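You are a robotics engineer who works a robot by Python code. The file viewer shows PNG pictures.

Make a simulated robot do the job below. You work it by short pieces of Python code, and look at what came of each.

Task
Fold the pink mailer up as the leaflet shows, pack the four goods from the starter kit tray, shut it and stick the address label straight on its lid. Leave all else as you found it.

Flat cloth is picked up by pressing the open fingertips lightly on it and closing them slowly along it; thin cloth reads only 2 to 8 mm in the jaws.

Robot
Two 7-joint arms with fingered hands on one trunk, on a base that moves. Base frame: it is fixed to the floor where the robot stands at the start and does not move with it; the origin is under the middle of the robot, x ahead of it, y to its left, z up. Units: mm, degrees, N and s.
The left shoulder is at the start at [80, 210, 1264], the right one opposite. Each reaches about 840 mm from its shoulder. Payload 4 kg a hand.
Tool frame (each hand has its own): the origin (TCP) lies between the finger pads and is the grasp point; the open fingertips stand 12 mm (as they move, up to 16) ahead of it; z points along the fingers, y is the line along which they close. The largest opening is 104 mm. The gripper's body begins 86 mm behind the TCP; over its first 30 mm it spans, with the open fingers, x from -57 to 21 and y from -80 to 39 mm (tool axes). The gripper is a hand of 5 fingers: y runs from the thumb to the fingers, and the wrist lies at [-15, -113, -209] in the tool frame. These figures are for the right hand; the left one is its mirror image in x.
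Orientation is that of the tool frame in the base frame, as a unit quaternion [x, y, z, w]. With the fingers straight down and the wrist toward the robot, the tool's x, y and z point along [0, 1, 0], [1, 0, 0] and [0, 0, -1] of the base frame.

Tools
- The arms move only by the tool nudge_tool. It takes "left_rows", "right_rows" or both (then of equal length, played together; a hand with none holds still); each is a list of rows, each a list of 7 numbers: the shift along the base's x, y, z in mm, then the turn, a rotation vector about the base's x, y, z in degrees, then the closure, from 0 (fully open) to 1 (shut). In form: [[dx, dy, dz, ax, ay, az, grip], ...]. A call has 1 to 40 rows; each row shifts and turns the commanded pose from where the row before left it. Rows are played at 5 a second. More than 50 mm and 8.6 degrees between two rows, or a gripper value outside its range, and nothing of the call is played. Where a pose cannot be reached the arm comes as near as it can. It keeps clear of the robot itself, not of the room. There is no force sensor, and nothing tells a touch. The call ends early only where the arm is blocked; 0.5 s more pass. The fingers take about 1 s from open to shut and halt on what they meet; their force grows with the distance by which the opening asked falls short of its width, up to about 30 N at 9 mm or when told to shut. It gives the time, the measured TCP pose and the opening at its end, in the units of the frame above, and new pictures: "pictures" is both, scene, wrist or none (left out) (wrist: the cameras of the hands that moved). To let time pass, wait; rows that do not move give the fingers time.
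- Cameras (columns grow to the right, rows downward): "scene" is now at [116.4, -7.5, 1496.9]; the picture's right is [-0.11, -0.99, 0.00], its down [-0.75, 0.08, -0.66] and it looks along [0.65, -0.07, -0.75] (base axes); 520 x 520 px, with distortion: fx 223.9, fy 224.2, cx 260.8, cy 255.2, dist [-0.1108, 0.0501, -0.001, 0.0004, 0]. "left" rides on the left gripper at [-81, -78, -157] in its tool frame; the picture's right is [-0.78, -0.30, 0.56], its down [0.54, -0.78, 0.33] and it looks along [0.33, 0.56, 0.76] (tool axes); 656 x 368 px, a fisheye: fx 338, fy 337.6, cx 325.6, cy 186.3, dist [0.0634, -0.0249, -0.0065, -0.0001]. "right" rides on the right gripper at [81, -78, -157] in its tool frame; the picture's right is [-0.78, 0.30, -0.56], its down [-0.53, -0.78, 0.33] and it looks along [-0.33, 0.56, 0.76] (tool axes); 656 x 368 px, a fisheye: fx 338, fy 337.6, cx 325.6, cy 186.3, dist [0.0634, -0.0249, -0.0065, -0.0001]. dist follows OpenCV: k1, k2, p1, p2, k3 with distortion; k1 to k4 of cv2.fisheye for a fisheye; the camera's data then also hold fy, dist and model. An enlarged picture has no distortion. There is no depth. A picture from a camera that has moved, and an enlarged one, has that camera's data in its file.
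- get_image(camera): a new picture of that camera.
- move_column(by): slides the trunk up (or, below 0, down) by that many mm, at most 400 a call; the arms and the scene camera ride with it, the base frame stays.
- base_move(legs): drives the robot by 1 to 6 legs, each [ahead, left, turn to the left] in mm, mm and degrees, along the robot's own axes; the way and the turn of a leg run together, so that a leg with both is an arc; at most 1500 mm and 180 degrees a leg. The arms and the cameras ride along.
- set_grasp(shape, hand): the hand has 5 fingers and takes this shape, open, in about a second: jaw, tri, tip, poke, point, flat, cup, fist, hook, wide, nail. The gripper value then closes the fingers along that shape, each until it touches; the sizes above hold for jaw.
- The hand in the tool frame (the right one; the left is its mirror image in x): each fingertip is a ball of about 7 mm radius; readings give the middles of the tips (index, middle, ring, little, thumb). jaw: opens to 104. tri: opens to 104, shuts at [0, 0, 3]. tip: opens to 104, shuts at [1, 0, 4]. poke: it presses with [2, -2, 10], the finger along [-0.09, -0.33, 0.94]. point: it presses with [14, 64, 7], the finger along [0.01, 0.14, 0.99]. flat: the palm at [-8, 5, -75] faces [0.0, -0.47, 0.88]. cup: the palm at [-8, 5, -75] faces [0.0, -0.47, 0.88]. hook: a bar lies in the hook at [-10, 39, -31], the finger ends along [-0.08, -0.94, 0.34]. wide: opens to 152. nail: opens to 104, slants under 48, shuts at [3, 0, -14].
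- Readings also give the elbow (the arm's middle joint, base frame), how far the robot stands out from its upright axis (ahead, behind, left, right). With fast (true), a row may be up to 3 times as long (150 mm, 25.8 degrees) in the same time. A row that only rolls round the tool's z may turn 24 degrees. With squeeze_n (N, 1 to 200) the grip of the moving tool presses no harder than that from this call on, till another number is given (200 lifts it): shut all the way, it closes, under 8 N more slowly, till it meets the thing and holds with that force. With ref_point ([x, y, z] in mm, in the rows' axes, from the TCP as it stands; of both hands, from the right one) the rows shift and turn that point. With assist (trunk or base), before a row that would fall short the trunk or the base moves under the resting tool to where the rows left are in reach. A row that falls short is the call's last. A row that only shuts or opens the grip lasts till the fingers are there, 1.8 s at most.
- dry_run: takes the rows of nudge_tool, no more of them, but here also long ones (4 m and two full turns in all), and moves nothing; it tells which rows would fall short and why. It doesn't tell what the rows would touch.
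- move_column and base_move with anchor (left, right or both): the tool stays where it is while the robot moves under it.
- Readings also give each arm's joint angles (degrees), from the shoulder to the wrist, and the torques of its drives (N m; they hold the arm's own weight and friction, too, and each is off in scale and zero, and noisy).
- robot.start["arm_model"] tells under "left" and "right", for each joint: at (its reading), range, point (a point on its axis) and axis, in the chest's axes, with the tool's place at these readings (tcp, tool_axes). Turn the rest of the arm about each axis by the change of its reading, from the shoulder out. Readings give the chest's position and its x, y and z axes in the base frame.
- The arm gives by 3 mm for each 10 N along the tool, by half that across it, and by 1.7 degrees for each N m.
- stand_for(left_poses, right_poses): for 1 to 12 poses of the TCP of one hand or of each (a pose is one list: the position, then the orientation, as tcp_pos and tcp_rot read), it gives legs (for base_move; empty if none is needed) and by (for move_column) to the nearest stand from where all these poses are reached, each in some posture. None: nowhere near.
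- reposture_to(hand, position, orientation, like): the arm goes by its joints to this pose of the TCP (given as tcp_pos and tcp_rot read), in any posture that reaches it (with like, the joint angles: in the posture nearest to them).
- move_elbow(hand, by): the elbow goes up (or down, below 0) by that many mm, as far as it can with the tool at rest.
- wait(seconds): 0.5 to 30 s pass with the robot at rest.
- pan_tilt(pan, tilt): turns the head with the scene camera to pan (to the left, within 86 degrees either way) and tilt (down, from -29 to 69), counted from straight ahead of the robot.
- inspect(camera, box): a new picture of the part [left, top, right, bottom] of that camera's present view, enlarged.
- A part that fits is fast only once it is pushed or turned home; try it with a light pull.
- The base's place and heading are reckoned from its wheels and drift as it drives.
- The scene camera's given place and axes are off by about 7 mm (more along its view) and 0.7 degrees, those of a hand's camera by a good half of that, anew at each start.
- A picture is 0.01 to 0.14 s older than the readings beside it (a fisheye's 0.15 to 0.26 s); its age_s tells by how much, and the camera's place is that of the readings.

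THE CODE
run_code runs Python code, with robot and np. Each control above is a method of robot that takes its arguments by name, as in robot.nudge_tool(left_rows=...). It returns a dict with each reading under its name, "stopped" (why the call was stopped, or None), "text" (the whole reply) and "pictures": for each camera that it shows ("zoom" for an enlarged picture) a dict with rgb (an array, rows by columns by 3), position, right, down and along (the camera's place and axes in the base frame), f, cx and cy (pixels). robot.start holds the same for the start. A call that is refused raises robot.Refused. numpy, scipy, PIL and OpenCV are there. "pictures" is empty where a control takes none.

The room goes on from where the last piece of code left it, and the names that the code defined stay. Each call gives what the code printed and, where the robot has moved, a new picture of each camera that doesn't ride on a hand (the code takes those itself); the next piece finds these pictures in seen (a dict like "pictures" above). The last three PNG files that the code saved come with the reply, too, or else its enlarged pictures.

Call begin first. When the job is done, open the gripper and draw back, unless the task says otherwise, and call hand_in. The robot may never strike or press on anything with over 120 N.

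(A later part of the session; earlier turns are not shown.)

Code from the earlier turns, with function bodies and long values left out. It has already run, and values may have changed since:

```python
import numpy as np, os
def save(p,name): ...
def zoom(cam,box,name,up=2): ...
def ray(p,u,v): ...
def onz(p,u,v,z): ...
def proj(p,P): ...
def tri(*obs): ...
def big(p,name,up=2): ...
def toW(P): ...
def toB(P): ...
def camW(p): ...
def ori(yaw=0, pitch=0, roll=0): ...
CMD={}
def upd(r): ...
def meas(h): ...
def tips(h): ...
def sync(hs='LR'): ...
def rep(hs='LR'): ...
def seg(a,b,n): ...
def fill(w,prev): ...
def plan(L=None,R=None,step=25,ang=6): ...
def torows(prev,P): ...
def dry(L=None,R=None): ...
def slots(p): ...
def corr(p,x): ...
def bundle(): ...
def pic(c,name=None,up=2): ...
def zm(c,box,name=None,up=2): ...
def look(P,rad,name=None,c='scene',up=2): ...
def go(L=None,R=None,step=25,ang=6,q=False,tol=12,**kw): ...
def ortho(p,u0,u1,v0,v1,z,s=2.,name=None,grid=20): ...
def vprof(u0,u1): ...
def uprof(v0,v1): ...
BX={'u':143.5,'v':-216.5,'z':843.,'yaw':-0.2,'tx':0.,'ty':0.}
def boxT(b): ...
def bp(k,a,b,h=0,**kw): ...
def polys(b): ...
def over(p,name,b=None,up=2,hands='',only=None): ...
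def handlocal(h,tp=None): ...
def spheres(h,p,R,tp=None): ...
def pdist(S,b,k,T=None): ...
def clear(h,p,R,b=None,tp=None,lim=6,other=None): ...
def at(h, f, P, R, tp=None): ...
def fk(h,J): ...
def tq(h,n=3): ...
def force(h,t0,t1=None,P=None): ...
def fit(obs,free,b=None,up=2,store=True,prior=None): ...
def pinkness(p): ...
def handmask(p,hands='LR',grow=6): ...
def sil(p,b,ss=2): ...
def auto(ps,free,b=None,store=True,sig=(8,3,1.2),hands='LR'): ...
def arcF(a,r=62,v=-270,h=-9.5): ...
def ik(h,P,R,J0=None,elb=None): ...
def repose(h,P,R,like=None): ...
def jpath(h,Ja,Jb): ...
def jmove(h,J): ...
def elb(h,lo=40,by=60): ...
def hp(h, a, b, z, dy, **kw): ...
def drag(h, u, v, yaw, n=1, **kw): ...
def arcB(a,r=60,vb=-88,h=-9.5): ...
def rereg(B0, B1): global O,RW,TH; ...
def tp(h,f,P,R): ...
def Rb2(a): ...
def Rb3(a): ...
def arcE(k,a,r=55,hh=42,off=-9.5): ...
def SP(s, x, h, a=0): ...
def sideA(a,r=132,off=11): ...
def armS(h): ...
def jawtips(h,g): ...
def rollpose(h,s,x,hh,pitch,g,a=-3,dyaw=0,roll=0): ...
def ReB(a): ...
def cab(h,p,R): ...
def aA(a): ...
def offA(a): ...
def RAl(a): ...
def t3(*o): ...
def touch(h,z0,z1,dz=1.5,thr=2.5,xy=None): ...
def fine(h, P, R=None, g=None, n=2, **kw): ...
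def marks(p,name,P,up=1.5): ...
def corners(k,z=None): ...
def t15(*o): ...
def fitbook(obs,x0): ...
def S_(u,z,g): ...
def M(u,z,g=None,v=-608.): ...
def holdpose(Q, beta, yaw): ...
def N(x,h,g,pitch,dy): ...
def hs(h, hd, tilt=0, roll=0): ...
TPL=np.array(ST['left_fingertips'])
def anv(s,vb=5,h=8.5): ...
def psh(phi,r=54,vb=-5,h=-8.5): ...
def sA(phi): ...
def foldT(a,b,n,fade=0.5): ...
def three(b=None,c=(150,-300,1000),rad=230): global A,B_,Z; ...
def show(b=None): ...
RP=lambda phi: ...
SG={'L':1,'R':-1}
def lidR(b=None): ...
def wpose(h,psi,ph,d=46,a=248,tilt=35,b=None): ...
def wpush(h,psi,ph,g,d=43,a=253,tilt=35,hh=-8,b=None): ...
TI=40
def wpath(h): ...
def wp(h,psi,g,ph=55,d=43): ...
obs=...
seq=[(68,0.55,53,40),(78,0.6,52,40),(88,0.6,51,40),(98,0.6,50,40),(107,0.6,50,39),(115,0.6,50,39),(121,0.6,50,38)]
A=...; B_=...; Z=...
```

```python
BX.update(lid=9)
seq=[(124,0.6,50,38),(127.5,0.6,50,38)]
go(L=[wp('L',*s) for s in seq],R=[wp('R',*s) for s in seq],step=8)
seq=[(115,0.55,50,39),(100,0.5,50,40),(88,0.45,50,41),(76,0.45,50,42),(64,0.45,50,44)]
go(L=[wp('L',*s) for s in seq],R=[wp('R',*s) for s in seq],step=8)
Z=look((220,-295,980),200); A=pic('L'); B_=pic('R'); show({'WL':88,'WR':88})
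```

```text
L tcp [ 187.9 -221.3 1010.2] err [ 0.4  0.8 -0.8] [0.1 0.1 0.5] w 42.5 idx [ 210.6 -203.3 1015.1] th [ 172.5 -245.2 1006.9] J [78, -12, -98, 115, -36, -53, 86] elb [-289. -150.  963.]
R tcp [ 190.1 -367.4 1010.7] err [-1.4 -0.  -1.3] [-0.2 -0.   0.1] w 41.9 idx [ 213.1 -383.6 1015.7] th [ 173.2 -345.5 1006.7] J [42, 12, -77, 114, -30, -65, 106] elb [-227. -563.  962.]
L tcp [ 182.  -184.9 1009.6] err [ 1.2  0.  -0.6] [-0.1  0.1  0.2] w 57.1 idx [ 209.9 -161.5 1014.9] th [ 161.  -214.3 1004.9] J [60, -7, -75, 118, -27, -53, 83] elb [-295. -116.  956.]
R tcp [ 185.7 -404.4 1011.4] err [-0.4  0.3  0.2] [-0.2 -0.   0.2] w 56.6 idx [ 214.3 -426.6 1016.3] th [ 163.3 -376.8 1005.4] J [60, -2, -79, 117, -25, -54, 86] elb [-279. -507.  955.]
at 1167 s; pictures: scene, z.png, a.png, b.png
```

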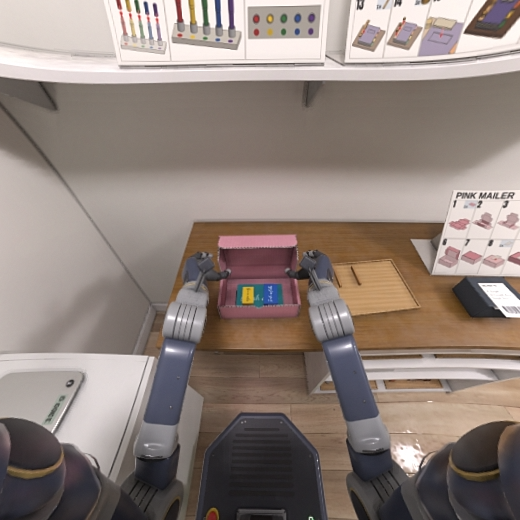

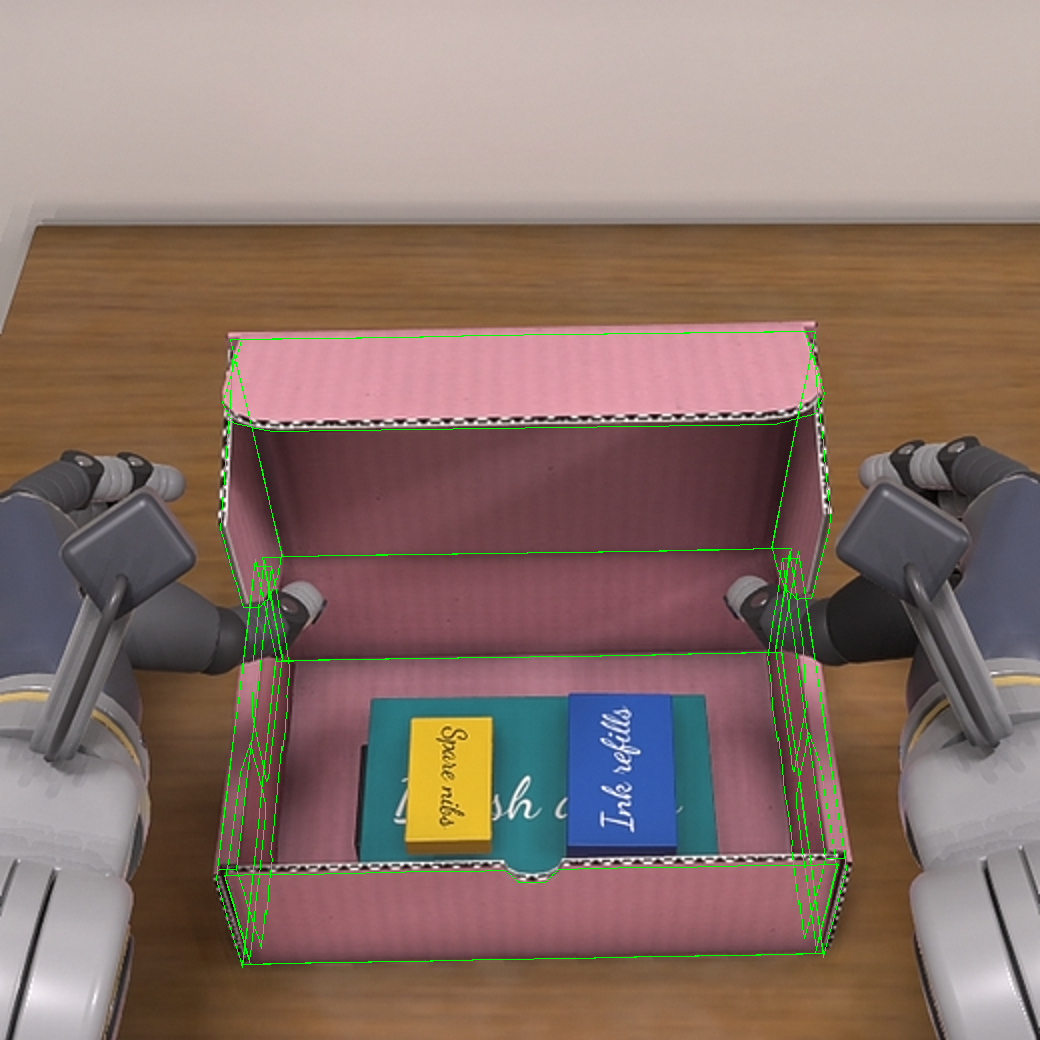

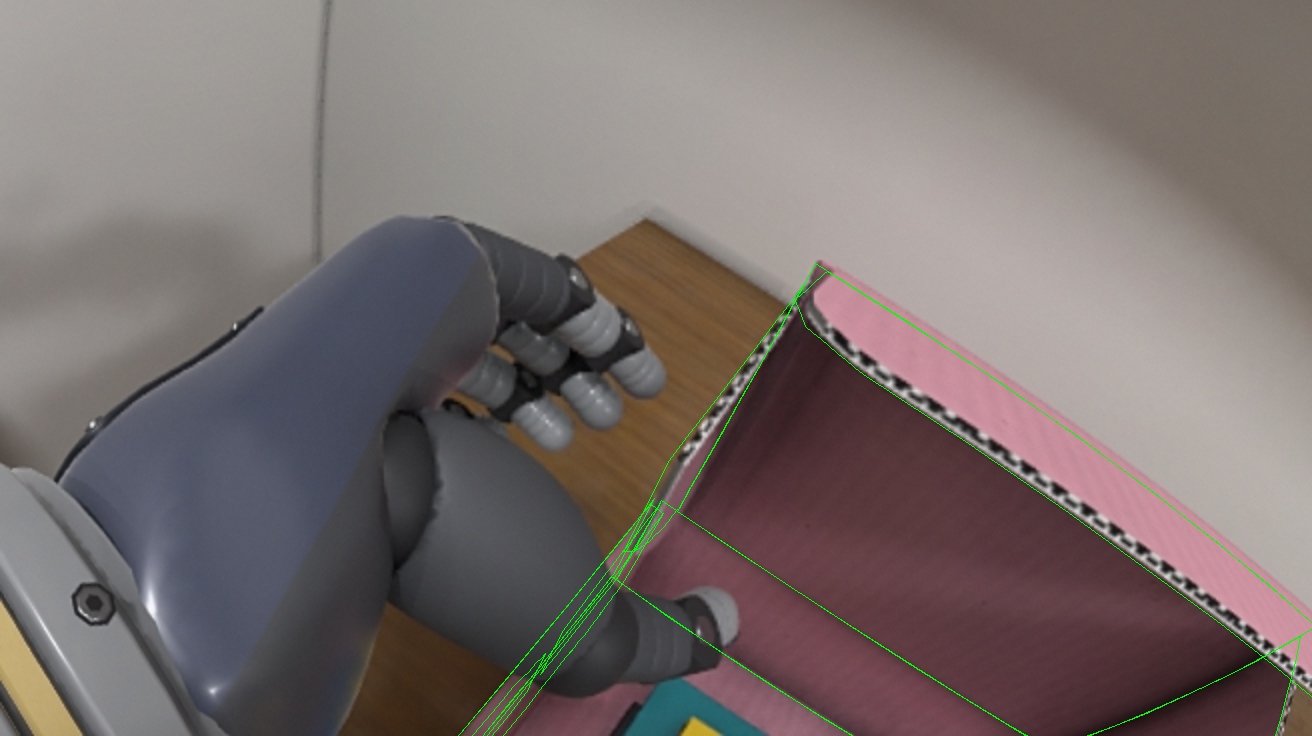

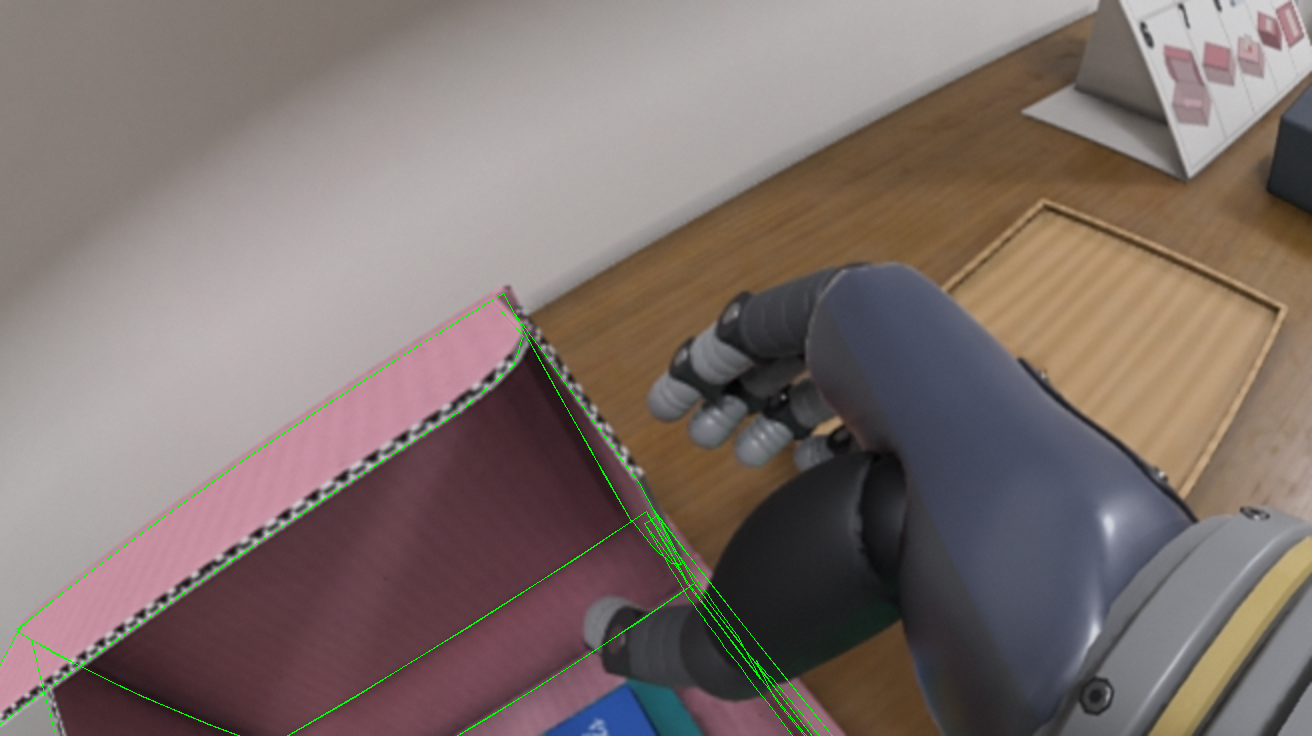

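```python
BX.update(WL=88.5,WR=88,lid=8.3)
W={h:[(CMD[h][0]+[-25,SG[h]*8,0],None),(CMD[h][0]+[-35,SG[h]*70,20],hs(h,60,45)),(np.array([130,-295+SG[h]*230,1080]),ori(-SG[h]*50,15),0.5)] for h in 'LR'}
print([clear('R',*W['R'][i][:1],CMD['R'][1] if i==0 else W['R'][i][1]) for i in range(3)])
if dry(L=W['L'],R=W['R']): go(L=W['L'],R=W['R'],step=15)
def lid4(th): return 180-BX['B']-th
def cgrip(th,phi,s=105,r=42,vb=0,hF=-8.5,hT=-8.5):
    b={'lid':lid4(th),'T':phi}; F=bp('lid',148.5+s,vb,hF,**b); Tq=bp('T',295.5+r,vb,hT,**b); d=F-Tq; w=np.linalg.norm(d)
    R=ori(BX['yaw'],np.degrees(np.arcsin(d[2]/w))); return (F+Tq)/2-3.2*R[:,2],R,float(np.clip(1-(w-14)/104,0,1))
def lpush(th,s,pit,g=0.1,vb=0,hF=-8.5,yaw=0):
    R=ori(BX['yaw']+yaw,pit); return at('R',1,bp('lid',148.5+s,vb-11,hF,lid=lid4(th)),R,jawtips('R',g)),R,g
for th,s,pit in [(84,122,-10),(70,120,-12),(55,115,-10),(42,110,-5),(33,105,0)]:
    P,R,g=lpush(th,s,pit); print(th,P.round(),clear('R',P,R,b={'lid':lid4(th)},tp=jawtips('R',g),lim=8),ik('R',P,R)[0].round())
for th,phi in [(33,60),(33,103),(22,103),(19,103)]:
    P,R,g=cgrip(th,phi); print(th,phi,P.round(),round(g,2),clear('R',P,R,b={'lid':lid4(th),'T':phi},tp=jawtips('R',g),lim=8),ik('R',P,R)[0].round())
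for yw,pit in [(-90,0),(-90,15),(-100,10)]:
    R=ori(yw,pit); P=at('L',0,bp('B',75.5+45,0,-9),R,TPL); print(P.round(),clear('L',P,R,b={'lid':lid4(33)},tp=TPL,lim=8,other=spheres('R',*cgrip(33,60)[:2],jawtips('R',.35))),ik('L',P,R))
```

```text
['', '', '']
DRY: every row is in reach
L tcp [ 131.5  -64.3 1079.8] err [ 1.5  0.7 -0.2] [-0. -0.  0.] w 53.0 idx [ 148.7  -94.  1084.4] th [ 110.5  -38.9 1067.4] J [62, 46, -43, 106, 78, -92, -32] elb [-169.   96. 1034.]
R tcp [ 128.1 -525.8 1079.6] err [-1.9 -0.8 -0.4] [-0.2 -0.1  0.2] w 52.5 idx [ 145.2 -496.4 1084.8] th [ 107.2 -550.3 1067.9] J [63, 47, -47, 107, 78, -89, -29] elb [-177. -706. 1042.]
84 [ 202. -295. 1051.] lid:mid8:0 T:idx6:5 [   6.   70.  -59.   81.   39. -100.   55.]
70 [ 174. -295. 1047.] lid:mid8:0 [   9.   73.  -66.   86.   46. -101.   61.]
55 [ 147. -296. 1028.] lid:mid8:1 [  11.   70.  -70.   93.   44. -101.   66.]
42 [ 129. -296. 1004.] lid:mid8:0 [  13.   63.  -73.  101.   34. -100.   70.]
33 [ 121. -296.  984.] lid:mid8:0 [ 14.  56. -76. 105.  22. -99.  70.]
33 60 [ 135. -296.  986.] 0.35 lid:mid8:-0 T:thb8:1 [ 13.  57. -72. 100.  26. -99.  67.]
33 103 [ 143. -296.  973.] 0.5 lid:mid8:0 T:thb8:1 [ 19.  53. -92. 108.  -1. -92.  80.]
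22 103 [ 134. -296.  950.] 0.5 lid:mid8:0 T:thb8:1 [  21.   51. -106.  107.  -18.  -91.   92.]
19 103 [ 133. -296.  943.] 0.5 F:thb8:4 lid:mid8:0 T:thb8:1 [  21.   51. -110.  106.  -22.  -91.   95.]
[ 281. -229.  887.] B:thb8:-3 lid:thb8:-3 (array([ 10.2,  65.7, -57.5,  28.7,  87.9, -75.8, -83. ]), 0.0028956217264647388)
[ 281. -232.  870.] B:thb8:-3 lid:idx5:1 (array([  10.4,   65. ,  -62.2,   16.3,  110.9,  -76. , -100.5]), 0.013967853431878594)
[ 291. -234.  876.] B:idx8:1 lid:idx5:3 (array([   1.2,   71.3,  -65.9,    2. ,  111.9,  -81.7, -109.6]), 9.545573219494367)
at 1172 s; pictures: scene
```

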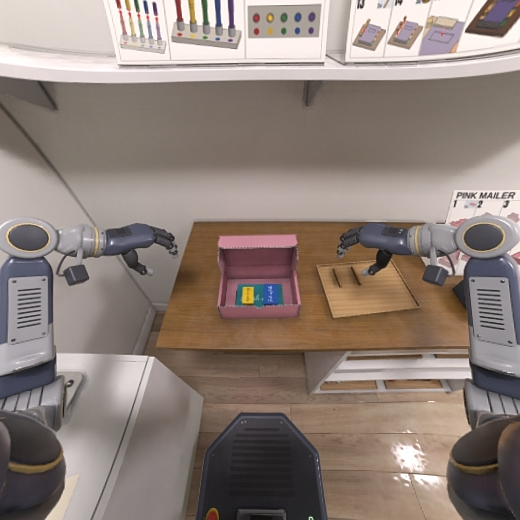

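```python
th0=180-BX['B']-BX['lid']; print(th0)
P,R,g=lpush(th0,124,-10,hF=-22)
w=[((170,-400,1140),ori(20,0),g),(P+[0,0,80],R,g),(P,R,g)]
for q in w[1:]: print(clear('R',*q[:2],tp=jawtips('R',g),lim=12))
seq=[lpush(th,np.interp(th,[33,55,70,84],[105,115,120,124]),np.interp(th,[33,42,55,70,84],[0,-5,-10,-12,-10])) for th in (84,79,74,69,64,58)]
if dry(R=w+seq):
    go(L=((120,-50,1030),ori(-70,15),0.55),q=True)
    go(R=w,step=18); go(R=seq,step=6)
    BX.update(lid=lid4(58)); three(c=(190,-295,950),rad=200)
```

```text
83.83519978275996

T:thb6:2
DRY: every row is in reach
R tcp [ 214.4 -298.4 1055.7] err [-0.2 -3.8  1. ] [0.  0.2 0.2] w 91.7 idx [ 266.9 -291.  1043.1] th [ 159.9 -299.6 1062.7] J [7, 73, -62, 79, 42, -98, 54] elb [  26. -565. 1159.]
R tcp [ 150.4 -296.4 1033.5] err [-1.5 -0.7  1.2] [-0.2 -0.3  0.1] w 91.8 idx [ 205.3 -289.2 1021.4] th [  95.9 -297.5 1040.4] J [10, 67, -65, 93, 40, -104, 63] elb [  11. -576. 1133.]
at 1183 s; pictures: scene, z.png, a.png, b.png
```

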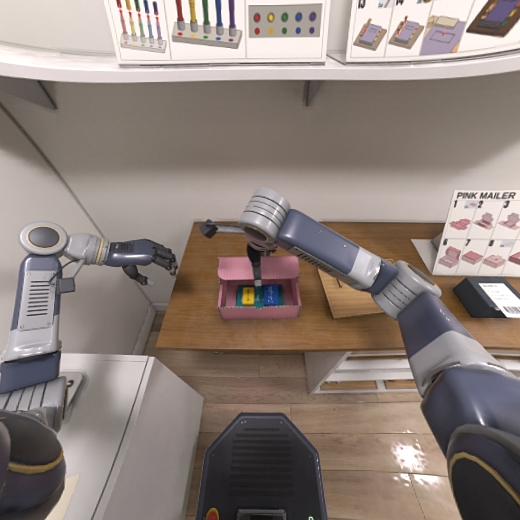

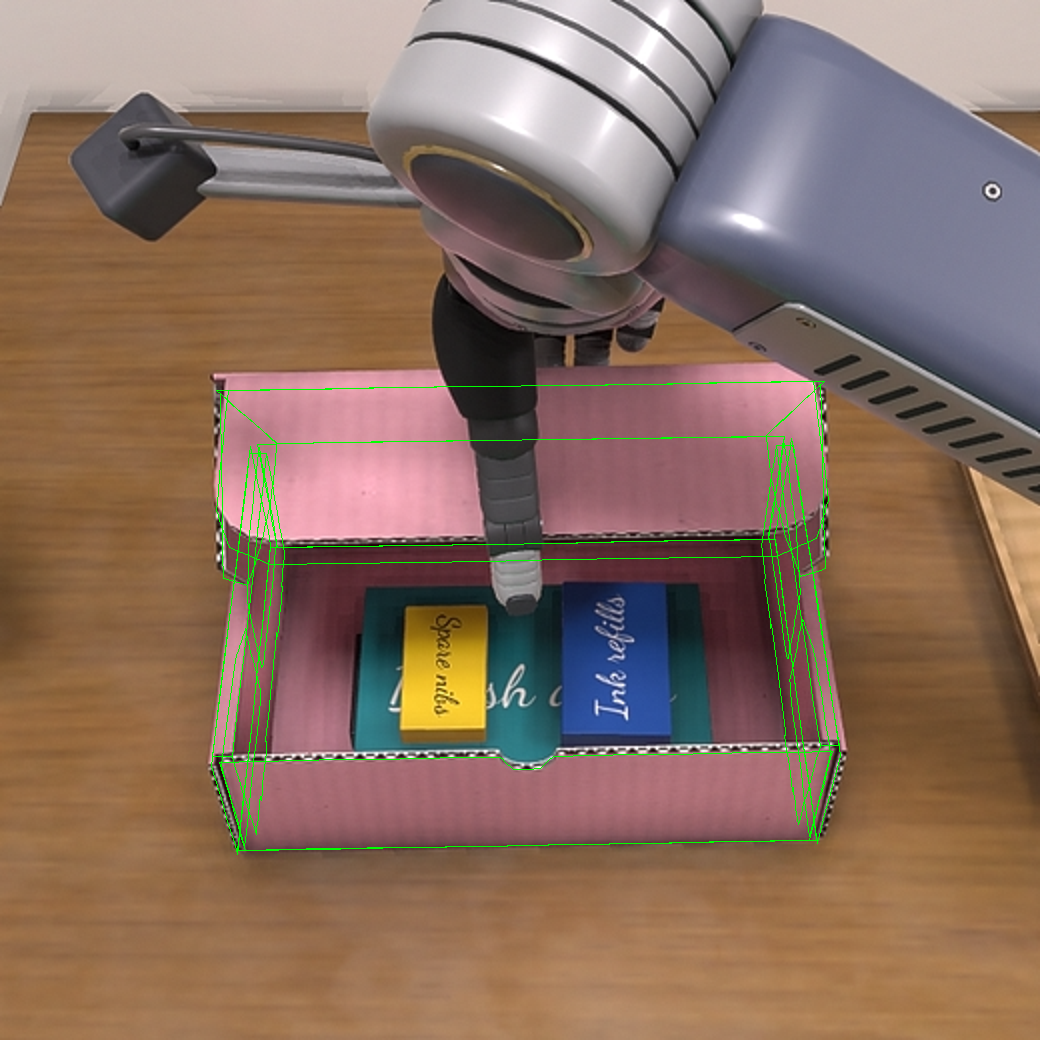

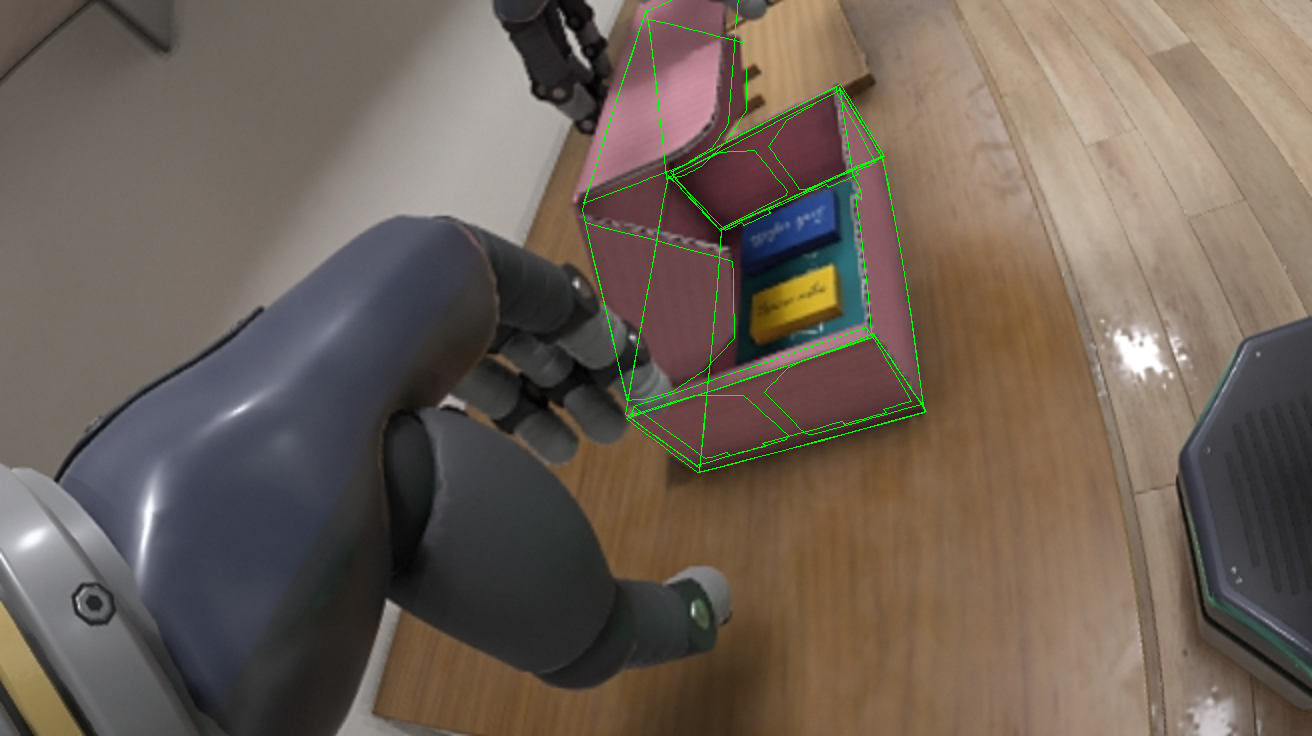

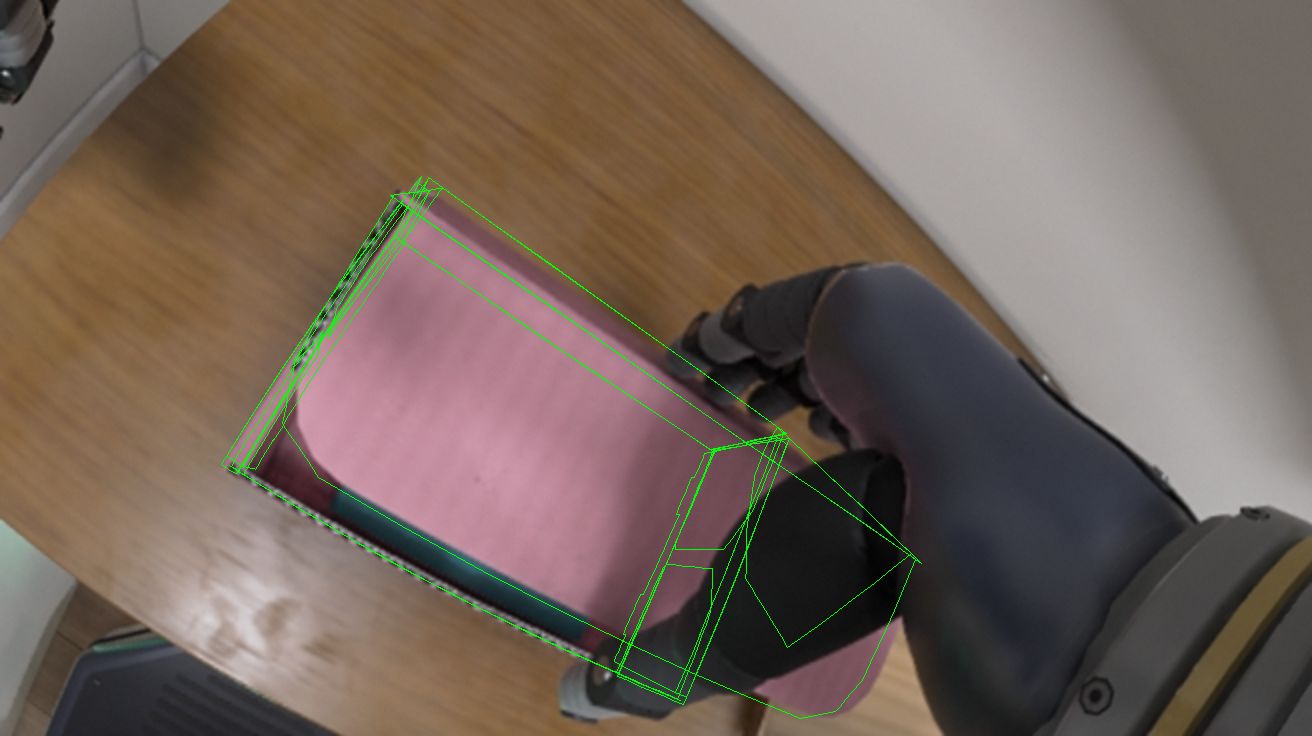

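```python
def LP(th): return lpush(th,np.interp(th,[33,55,70,84],[105,115,120,124]),np.interp(th,[33,42,55,70,84],[0,-5,-10,-12,-10]))
t0=tq('R',2)
for ths in ((54,50),(46,42),(38,34)):
    go(R=[LP(t) for t in ths],step=6,q=True); F=force('R',t0,tq('R',1)); print(ths,F.round(1),(meas('R')[0]-CMD['R'][0]).round(1))
    if F[2]>6: break
BX.update(lid=lid4(ths[-1]+1.5)); three(c=(190,-295,930),rad=190)
```

```text
(54, 50) [0.4 0.1 0.3] [-0.5 -1.4  0.4]
(46, 42) [-1.   0.4  3.4] [-2.2 -0.4  0.6]
(38, 34) [-1.3 -0.7  3.2] [-0.4 -0.9  1.4]
at 1190 s; pictures: scene, z.png, a.png, b.png
```

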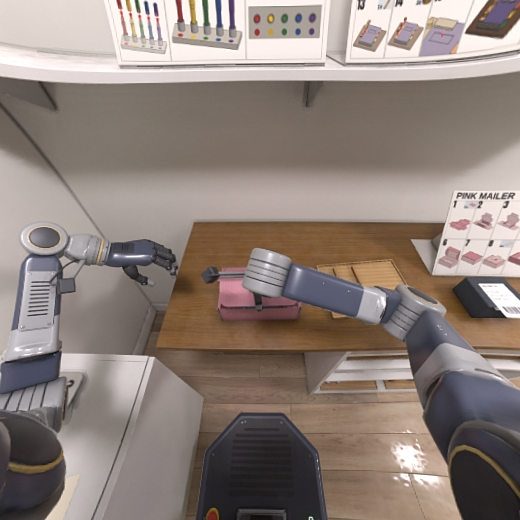

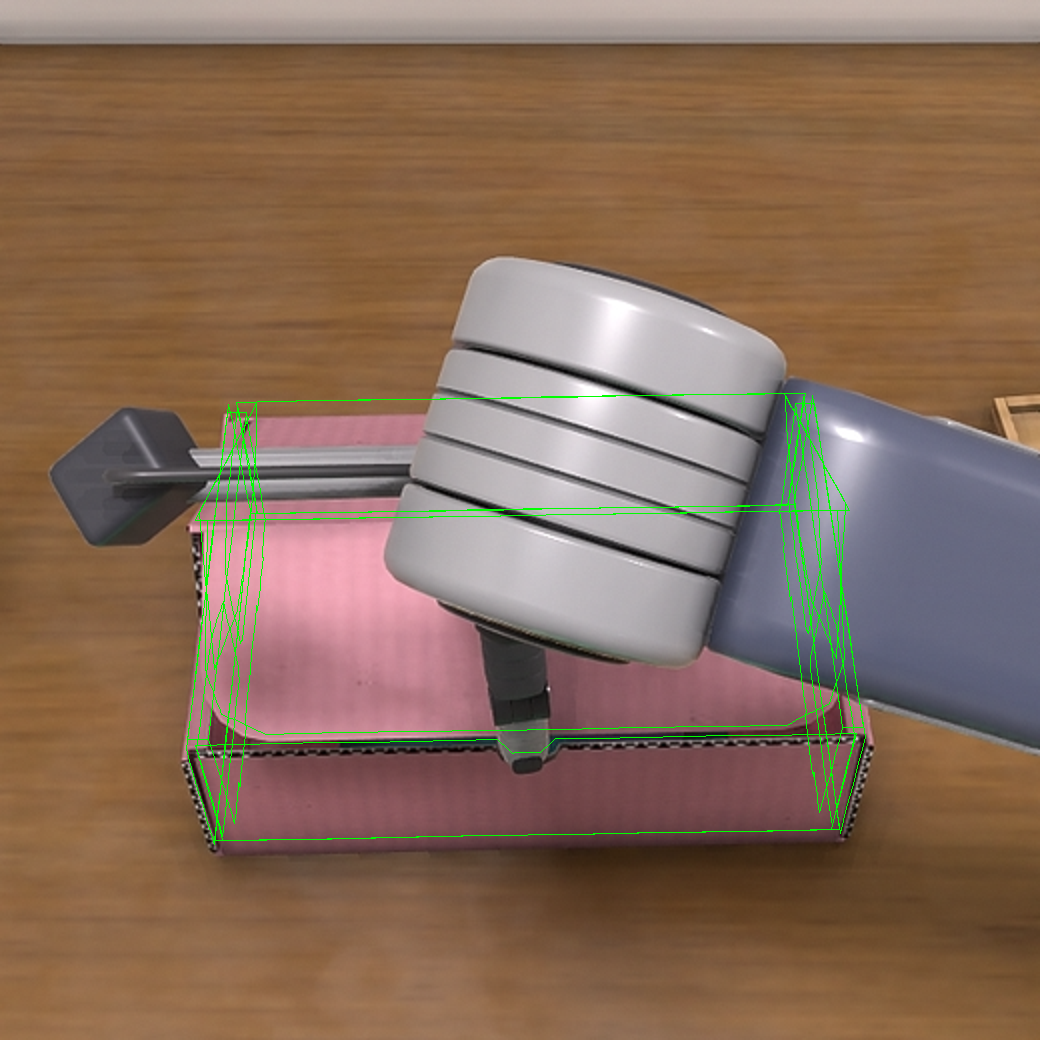

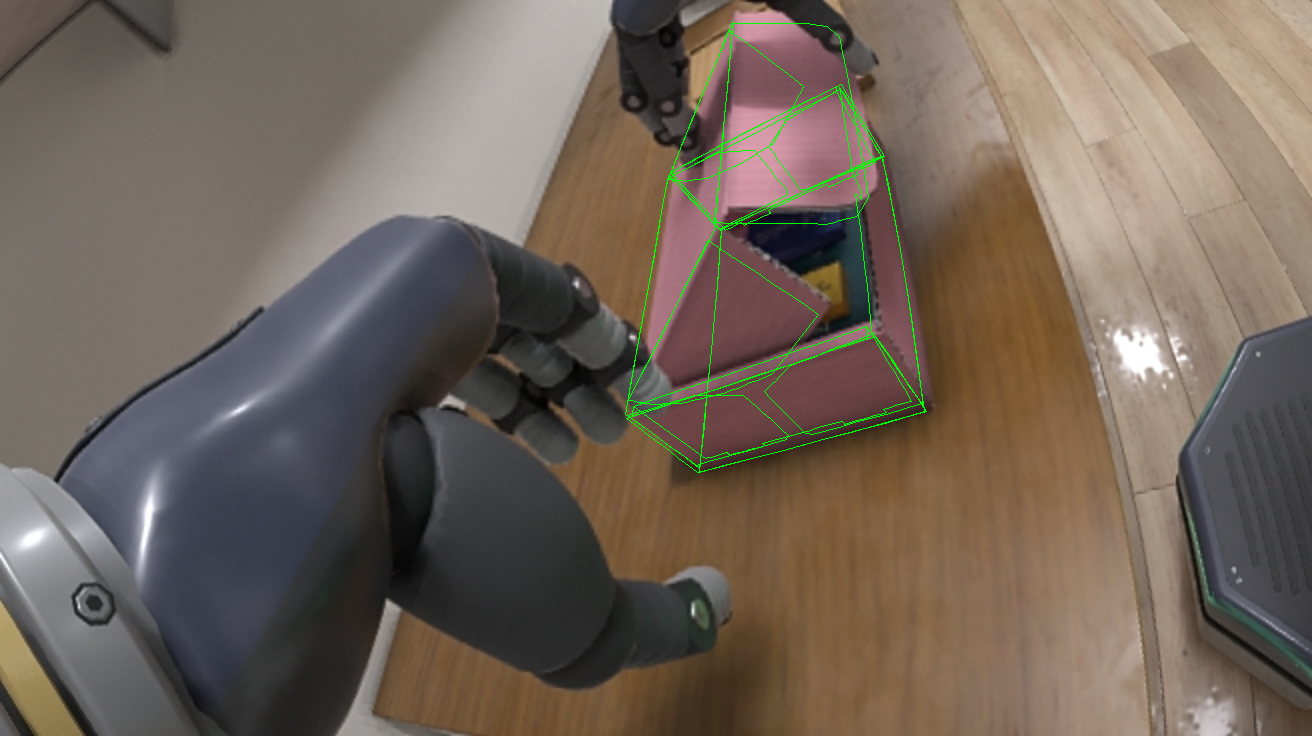

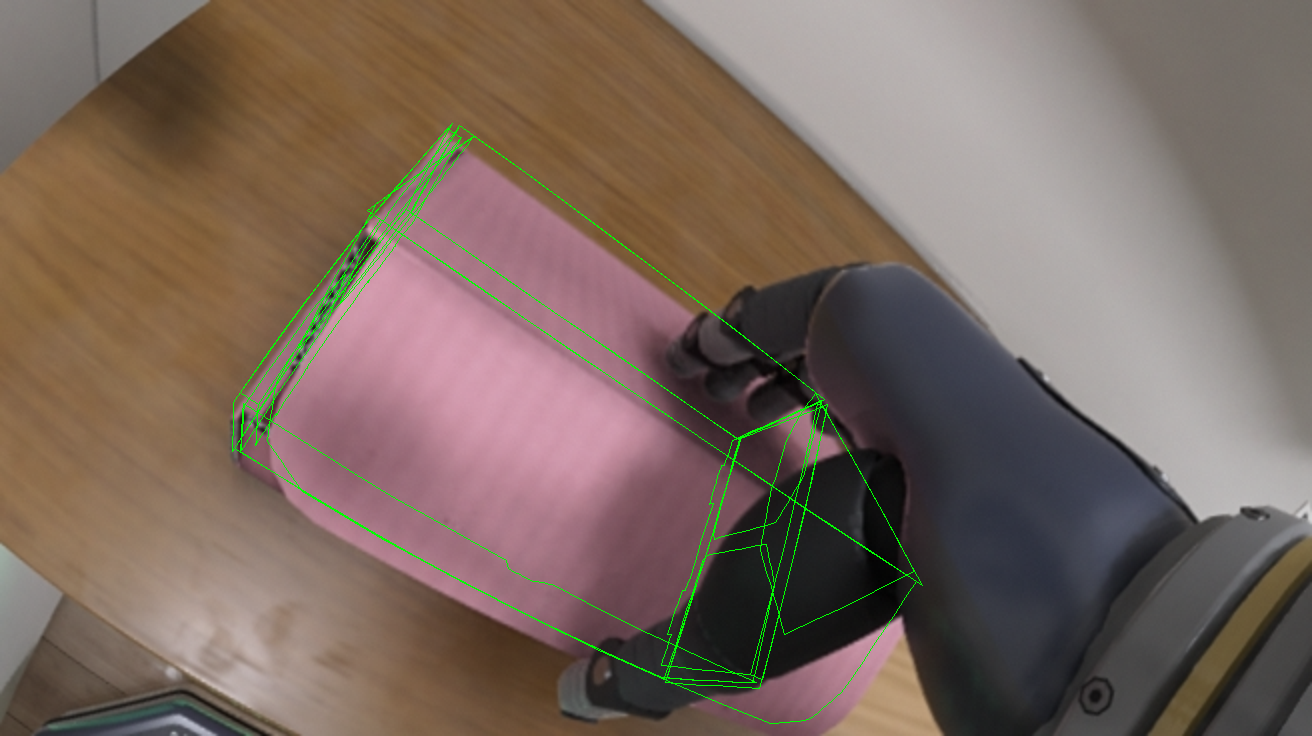

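```python
obs=[(Z,'F',-148.5,115,193,757),(Z,'F',-148.5,-115,866,741),(Z,'F',-75.5,115,220,852),(Z,'F',-75.5,-115,843,842),(Z,'B',148.5,115,228,416),(Z,'lid',295.5,106.5,191,528),(Z,'T',363.5,83,262,741),
(A,'lid',295.5,106.5,722,216),(A,'WL',267,170.5,831,304),(A,'lid',295.5,-106.5,735,16),(A,'F',-148.5,115,877,328),(A,'F',-75.5,115,929,404),
(B_,'lid',295.5,106.5,368,231),(B_,'lid',148.5,106.5,465,151),(B_,'F',-75.5,115,238,462)]
b=fit(obs,['u','v','yaw','lid','T','B','F']); print('theta',180-BX['B']-BX['lid'])
show(); T=boxT(BX); print(((tips('R')[1]-T['lid'][:3,3])@T['lid'][:3,:3]).round(1))
zm('L',[330,0,460,130],'a.png',up=2)
```

```text
{'u': 175.3, 'v': -296.0, 'yaw': 1.3, 'lid': 53.3, 'T': 55.0, 'B': 89.7, 'F': 90.7} res 4.1
theta 36.9765425153683
[249.4 -10.6  -7.8]
at 1190 s; pictures: z.png, b.png, a.png
```

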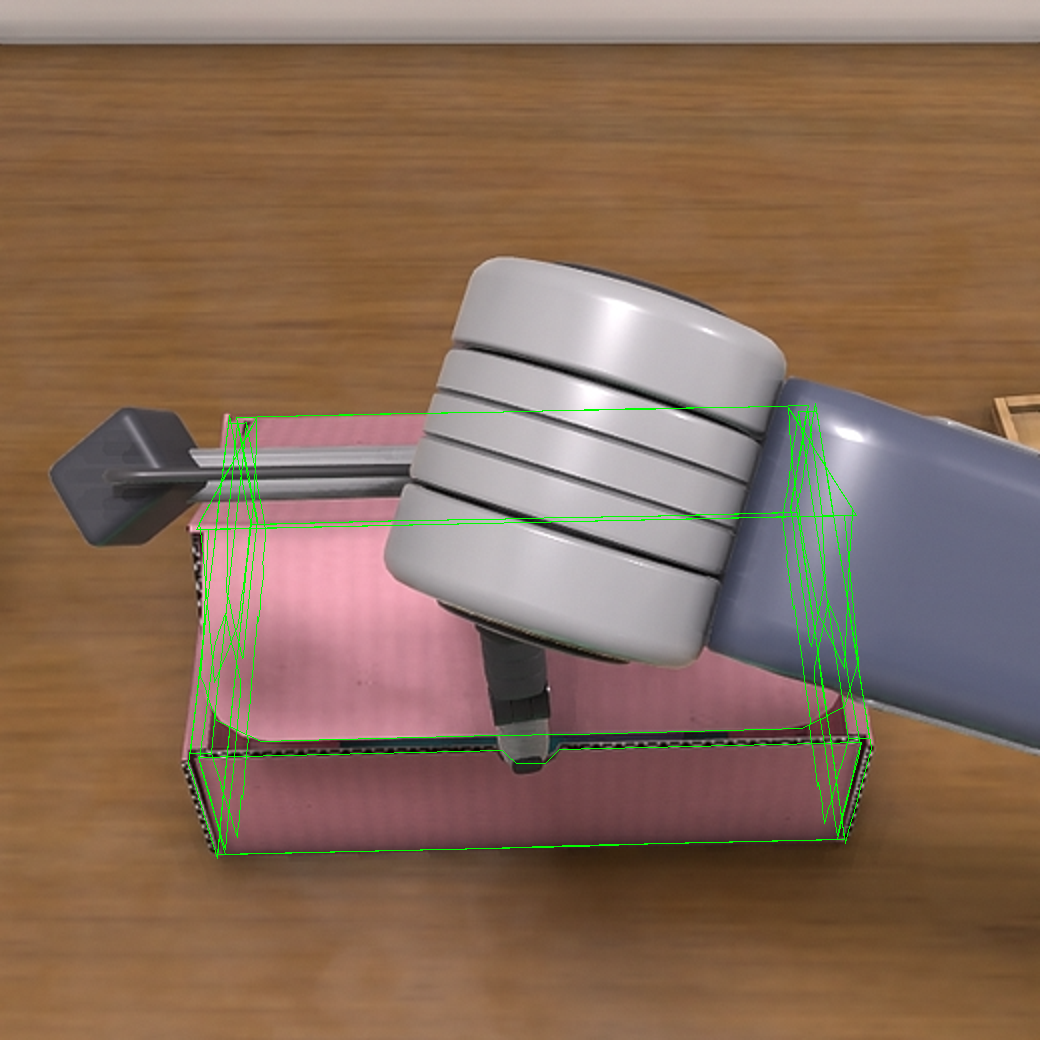

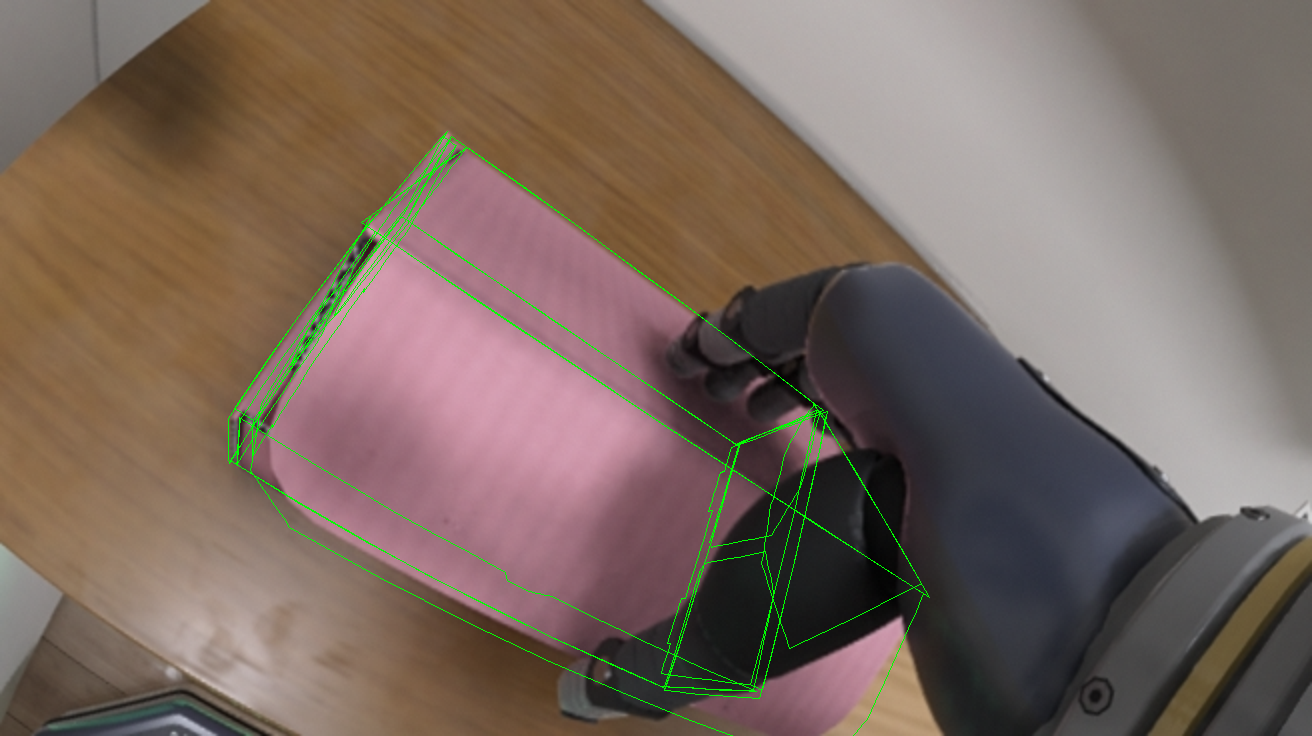

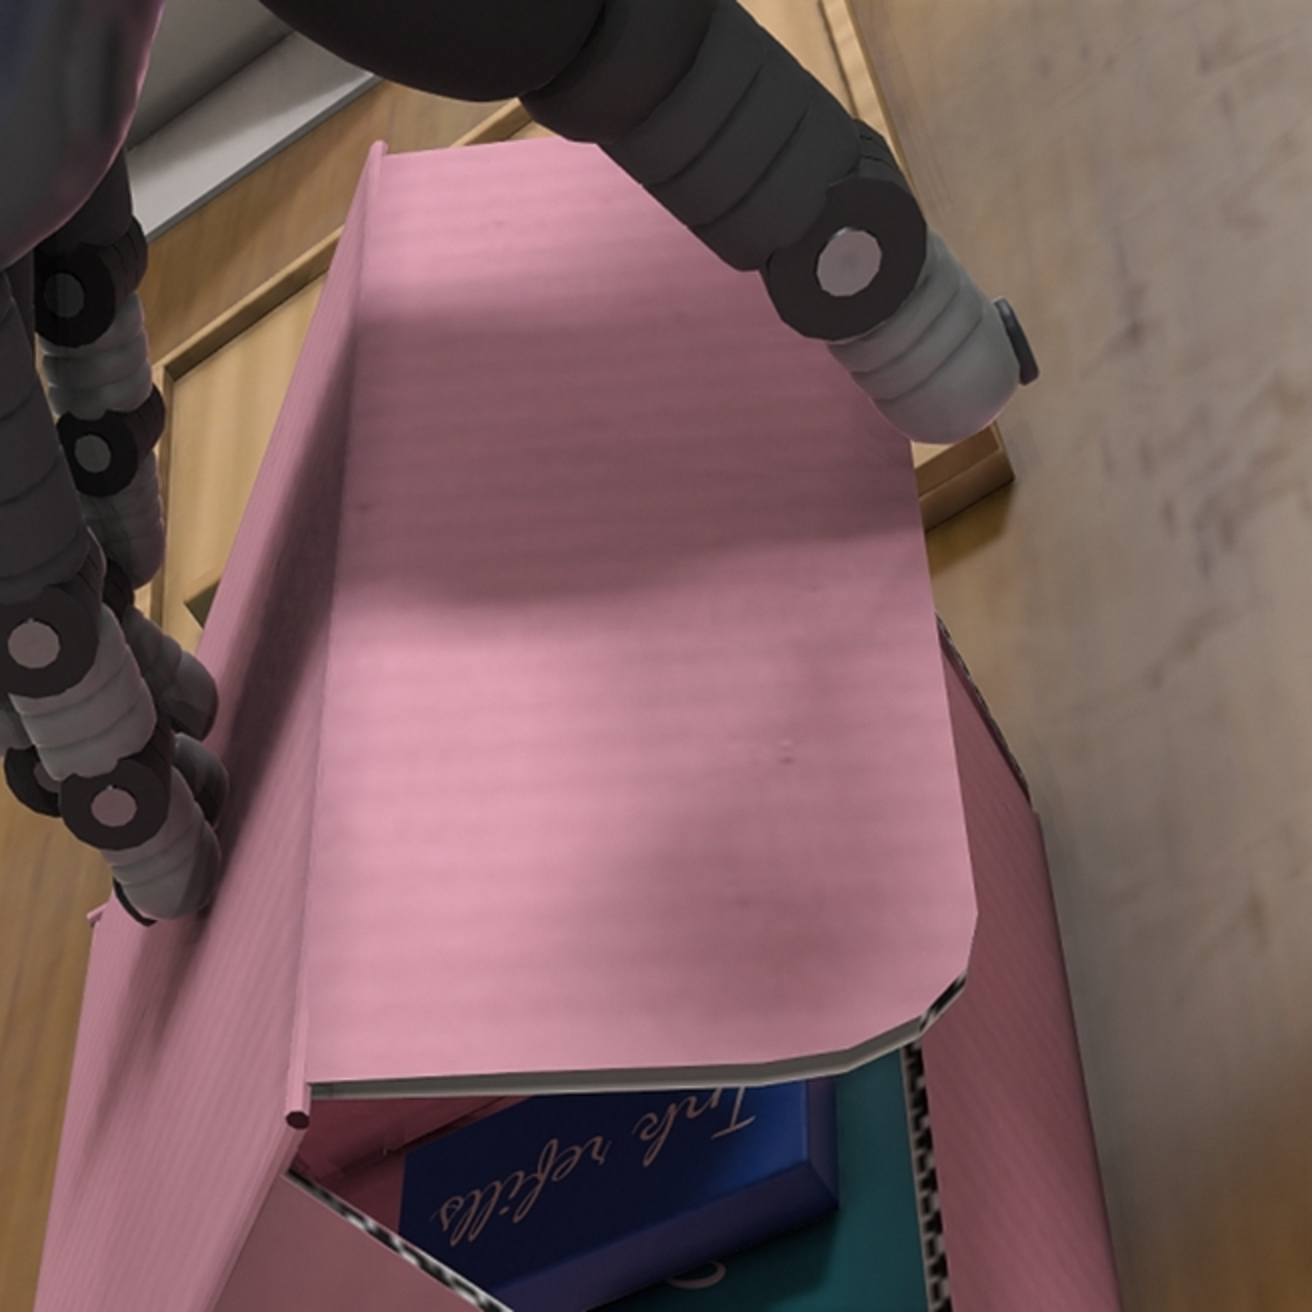

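```python
BX.update(T=66,B=90,F=90,lid=53)
RB=ori(BX['yaw']-85,0); tpl=jawtips('L',0.55)
def blk(hh,zz=45): return at('L',0,bp('B',75.5+zz,-22,hh),RB,tpl)
w=[((280,-130,1000),RB,0.55),(blk(-24,110),RB),(blk(-24),RB),(blk(-9),RB)]
for q in w: print(np.round(q[0]),clear('L',q[0],RB,tp=tpl,lim=10,other=armS('R')))
if dry(L=w):
    go(L=w[:2],step=20); offB=fine('L',blk(-20),RB,step=10); print(offB)
    go(L=(blk(-9.5)+offB,RB),step=4); T=boxT(BX); print(((tips('L')-T['B'][:3,3])@T['B'][:3,:3]).round(1))
    three(c=(190,-295,930),rad=190)
```

```text
[ 280 -130 1000] 
[ 278. -285.  956.] 
[ 278. -285.  892.] 
[ 263. -285.  892.] B:thb6:-2 lid:thb6:-2
DRY: every row is in reach
L tcp [ 281.2 -283.4  956.9] err [3.3 1.5 0.4] [ 0.  0. -0.] w 47.1 idx [ 278.2 -313.9  953. ] th [ 277.3 -252.1  953.9] J [9, 67, -53, 42, 80, -76, -62] elb [  11.  -37. 1125.]
[-2.2  2.3  0.6]
L tcp [ 263.  -283.8  891.7] err [ 1.7 -0.9 -0.4] [-0.1 -0.1 -0. ] w 47.0 idx [ 259.9 -314.3  887.8] th [ 259.1 -252.5  888.6] J [9, 60, -53, 43, 77, -71, -66] elb [  -6.  -36. 1092.]
[[120.3 -20.2  -8.6]
 [120.3 -18.7 -26.2]
 [123.8 -18.9 -42.9]
 [136.2 -19.2 -57.5]
 [121.1  41.6  -9.2]]
at 1201 s; pictures: scene, z.png, a.png, b.png
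```

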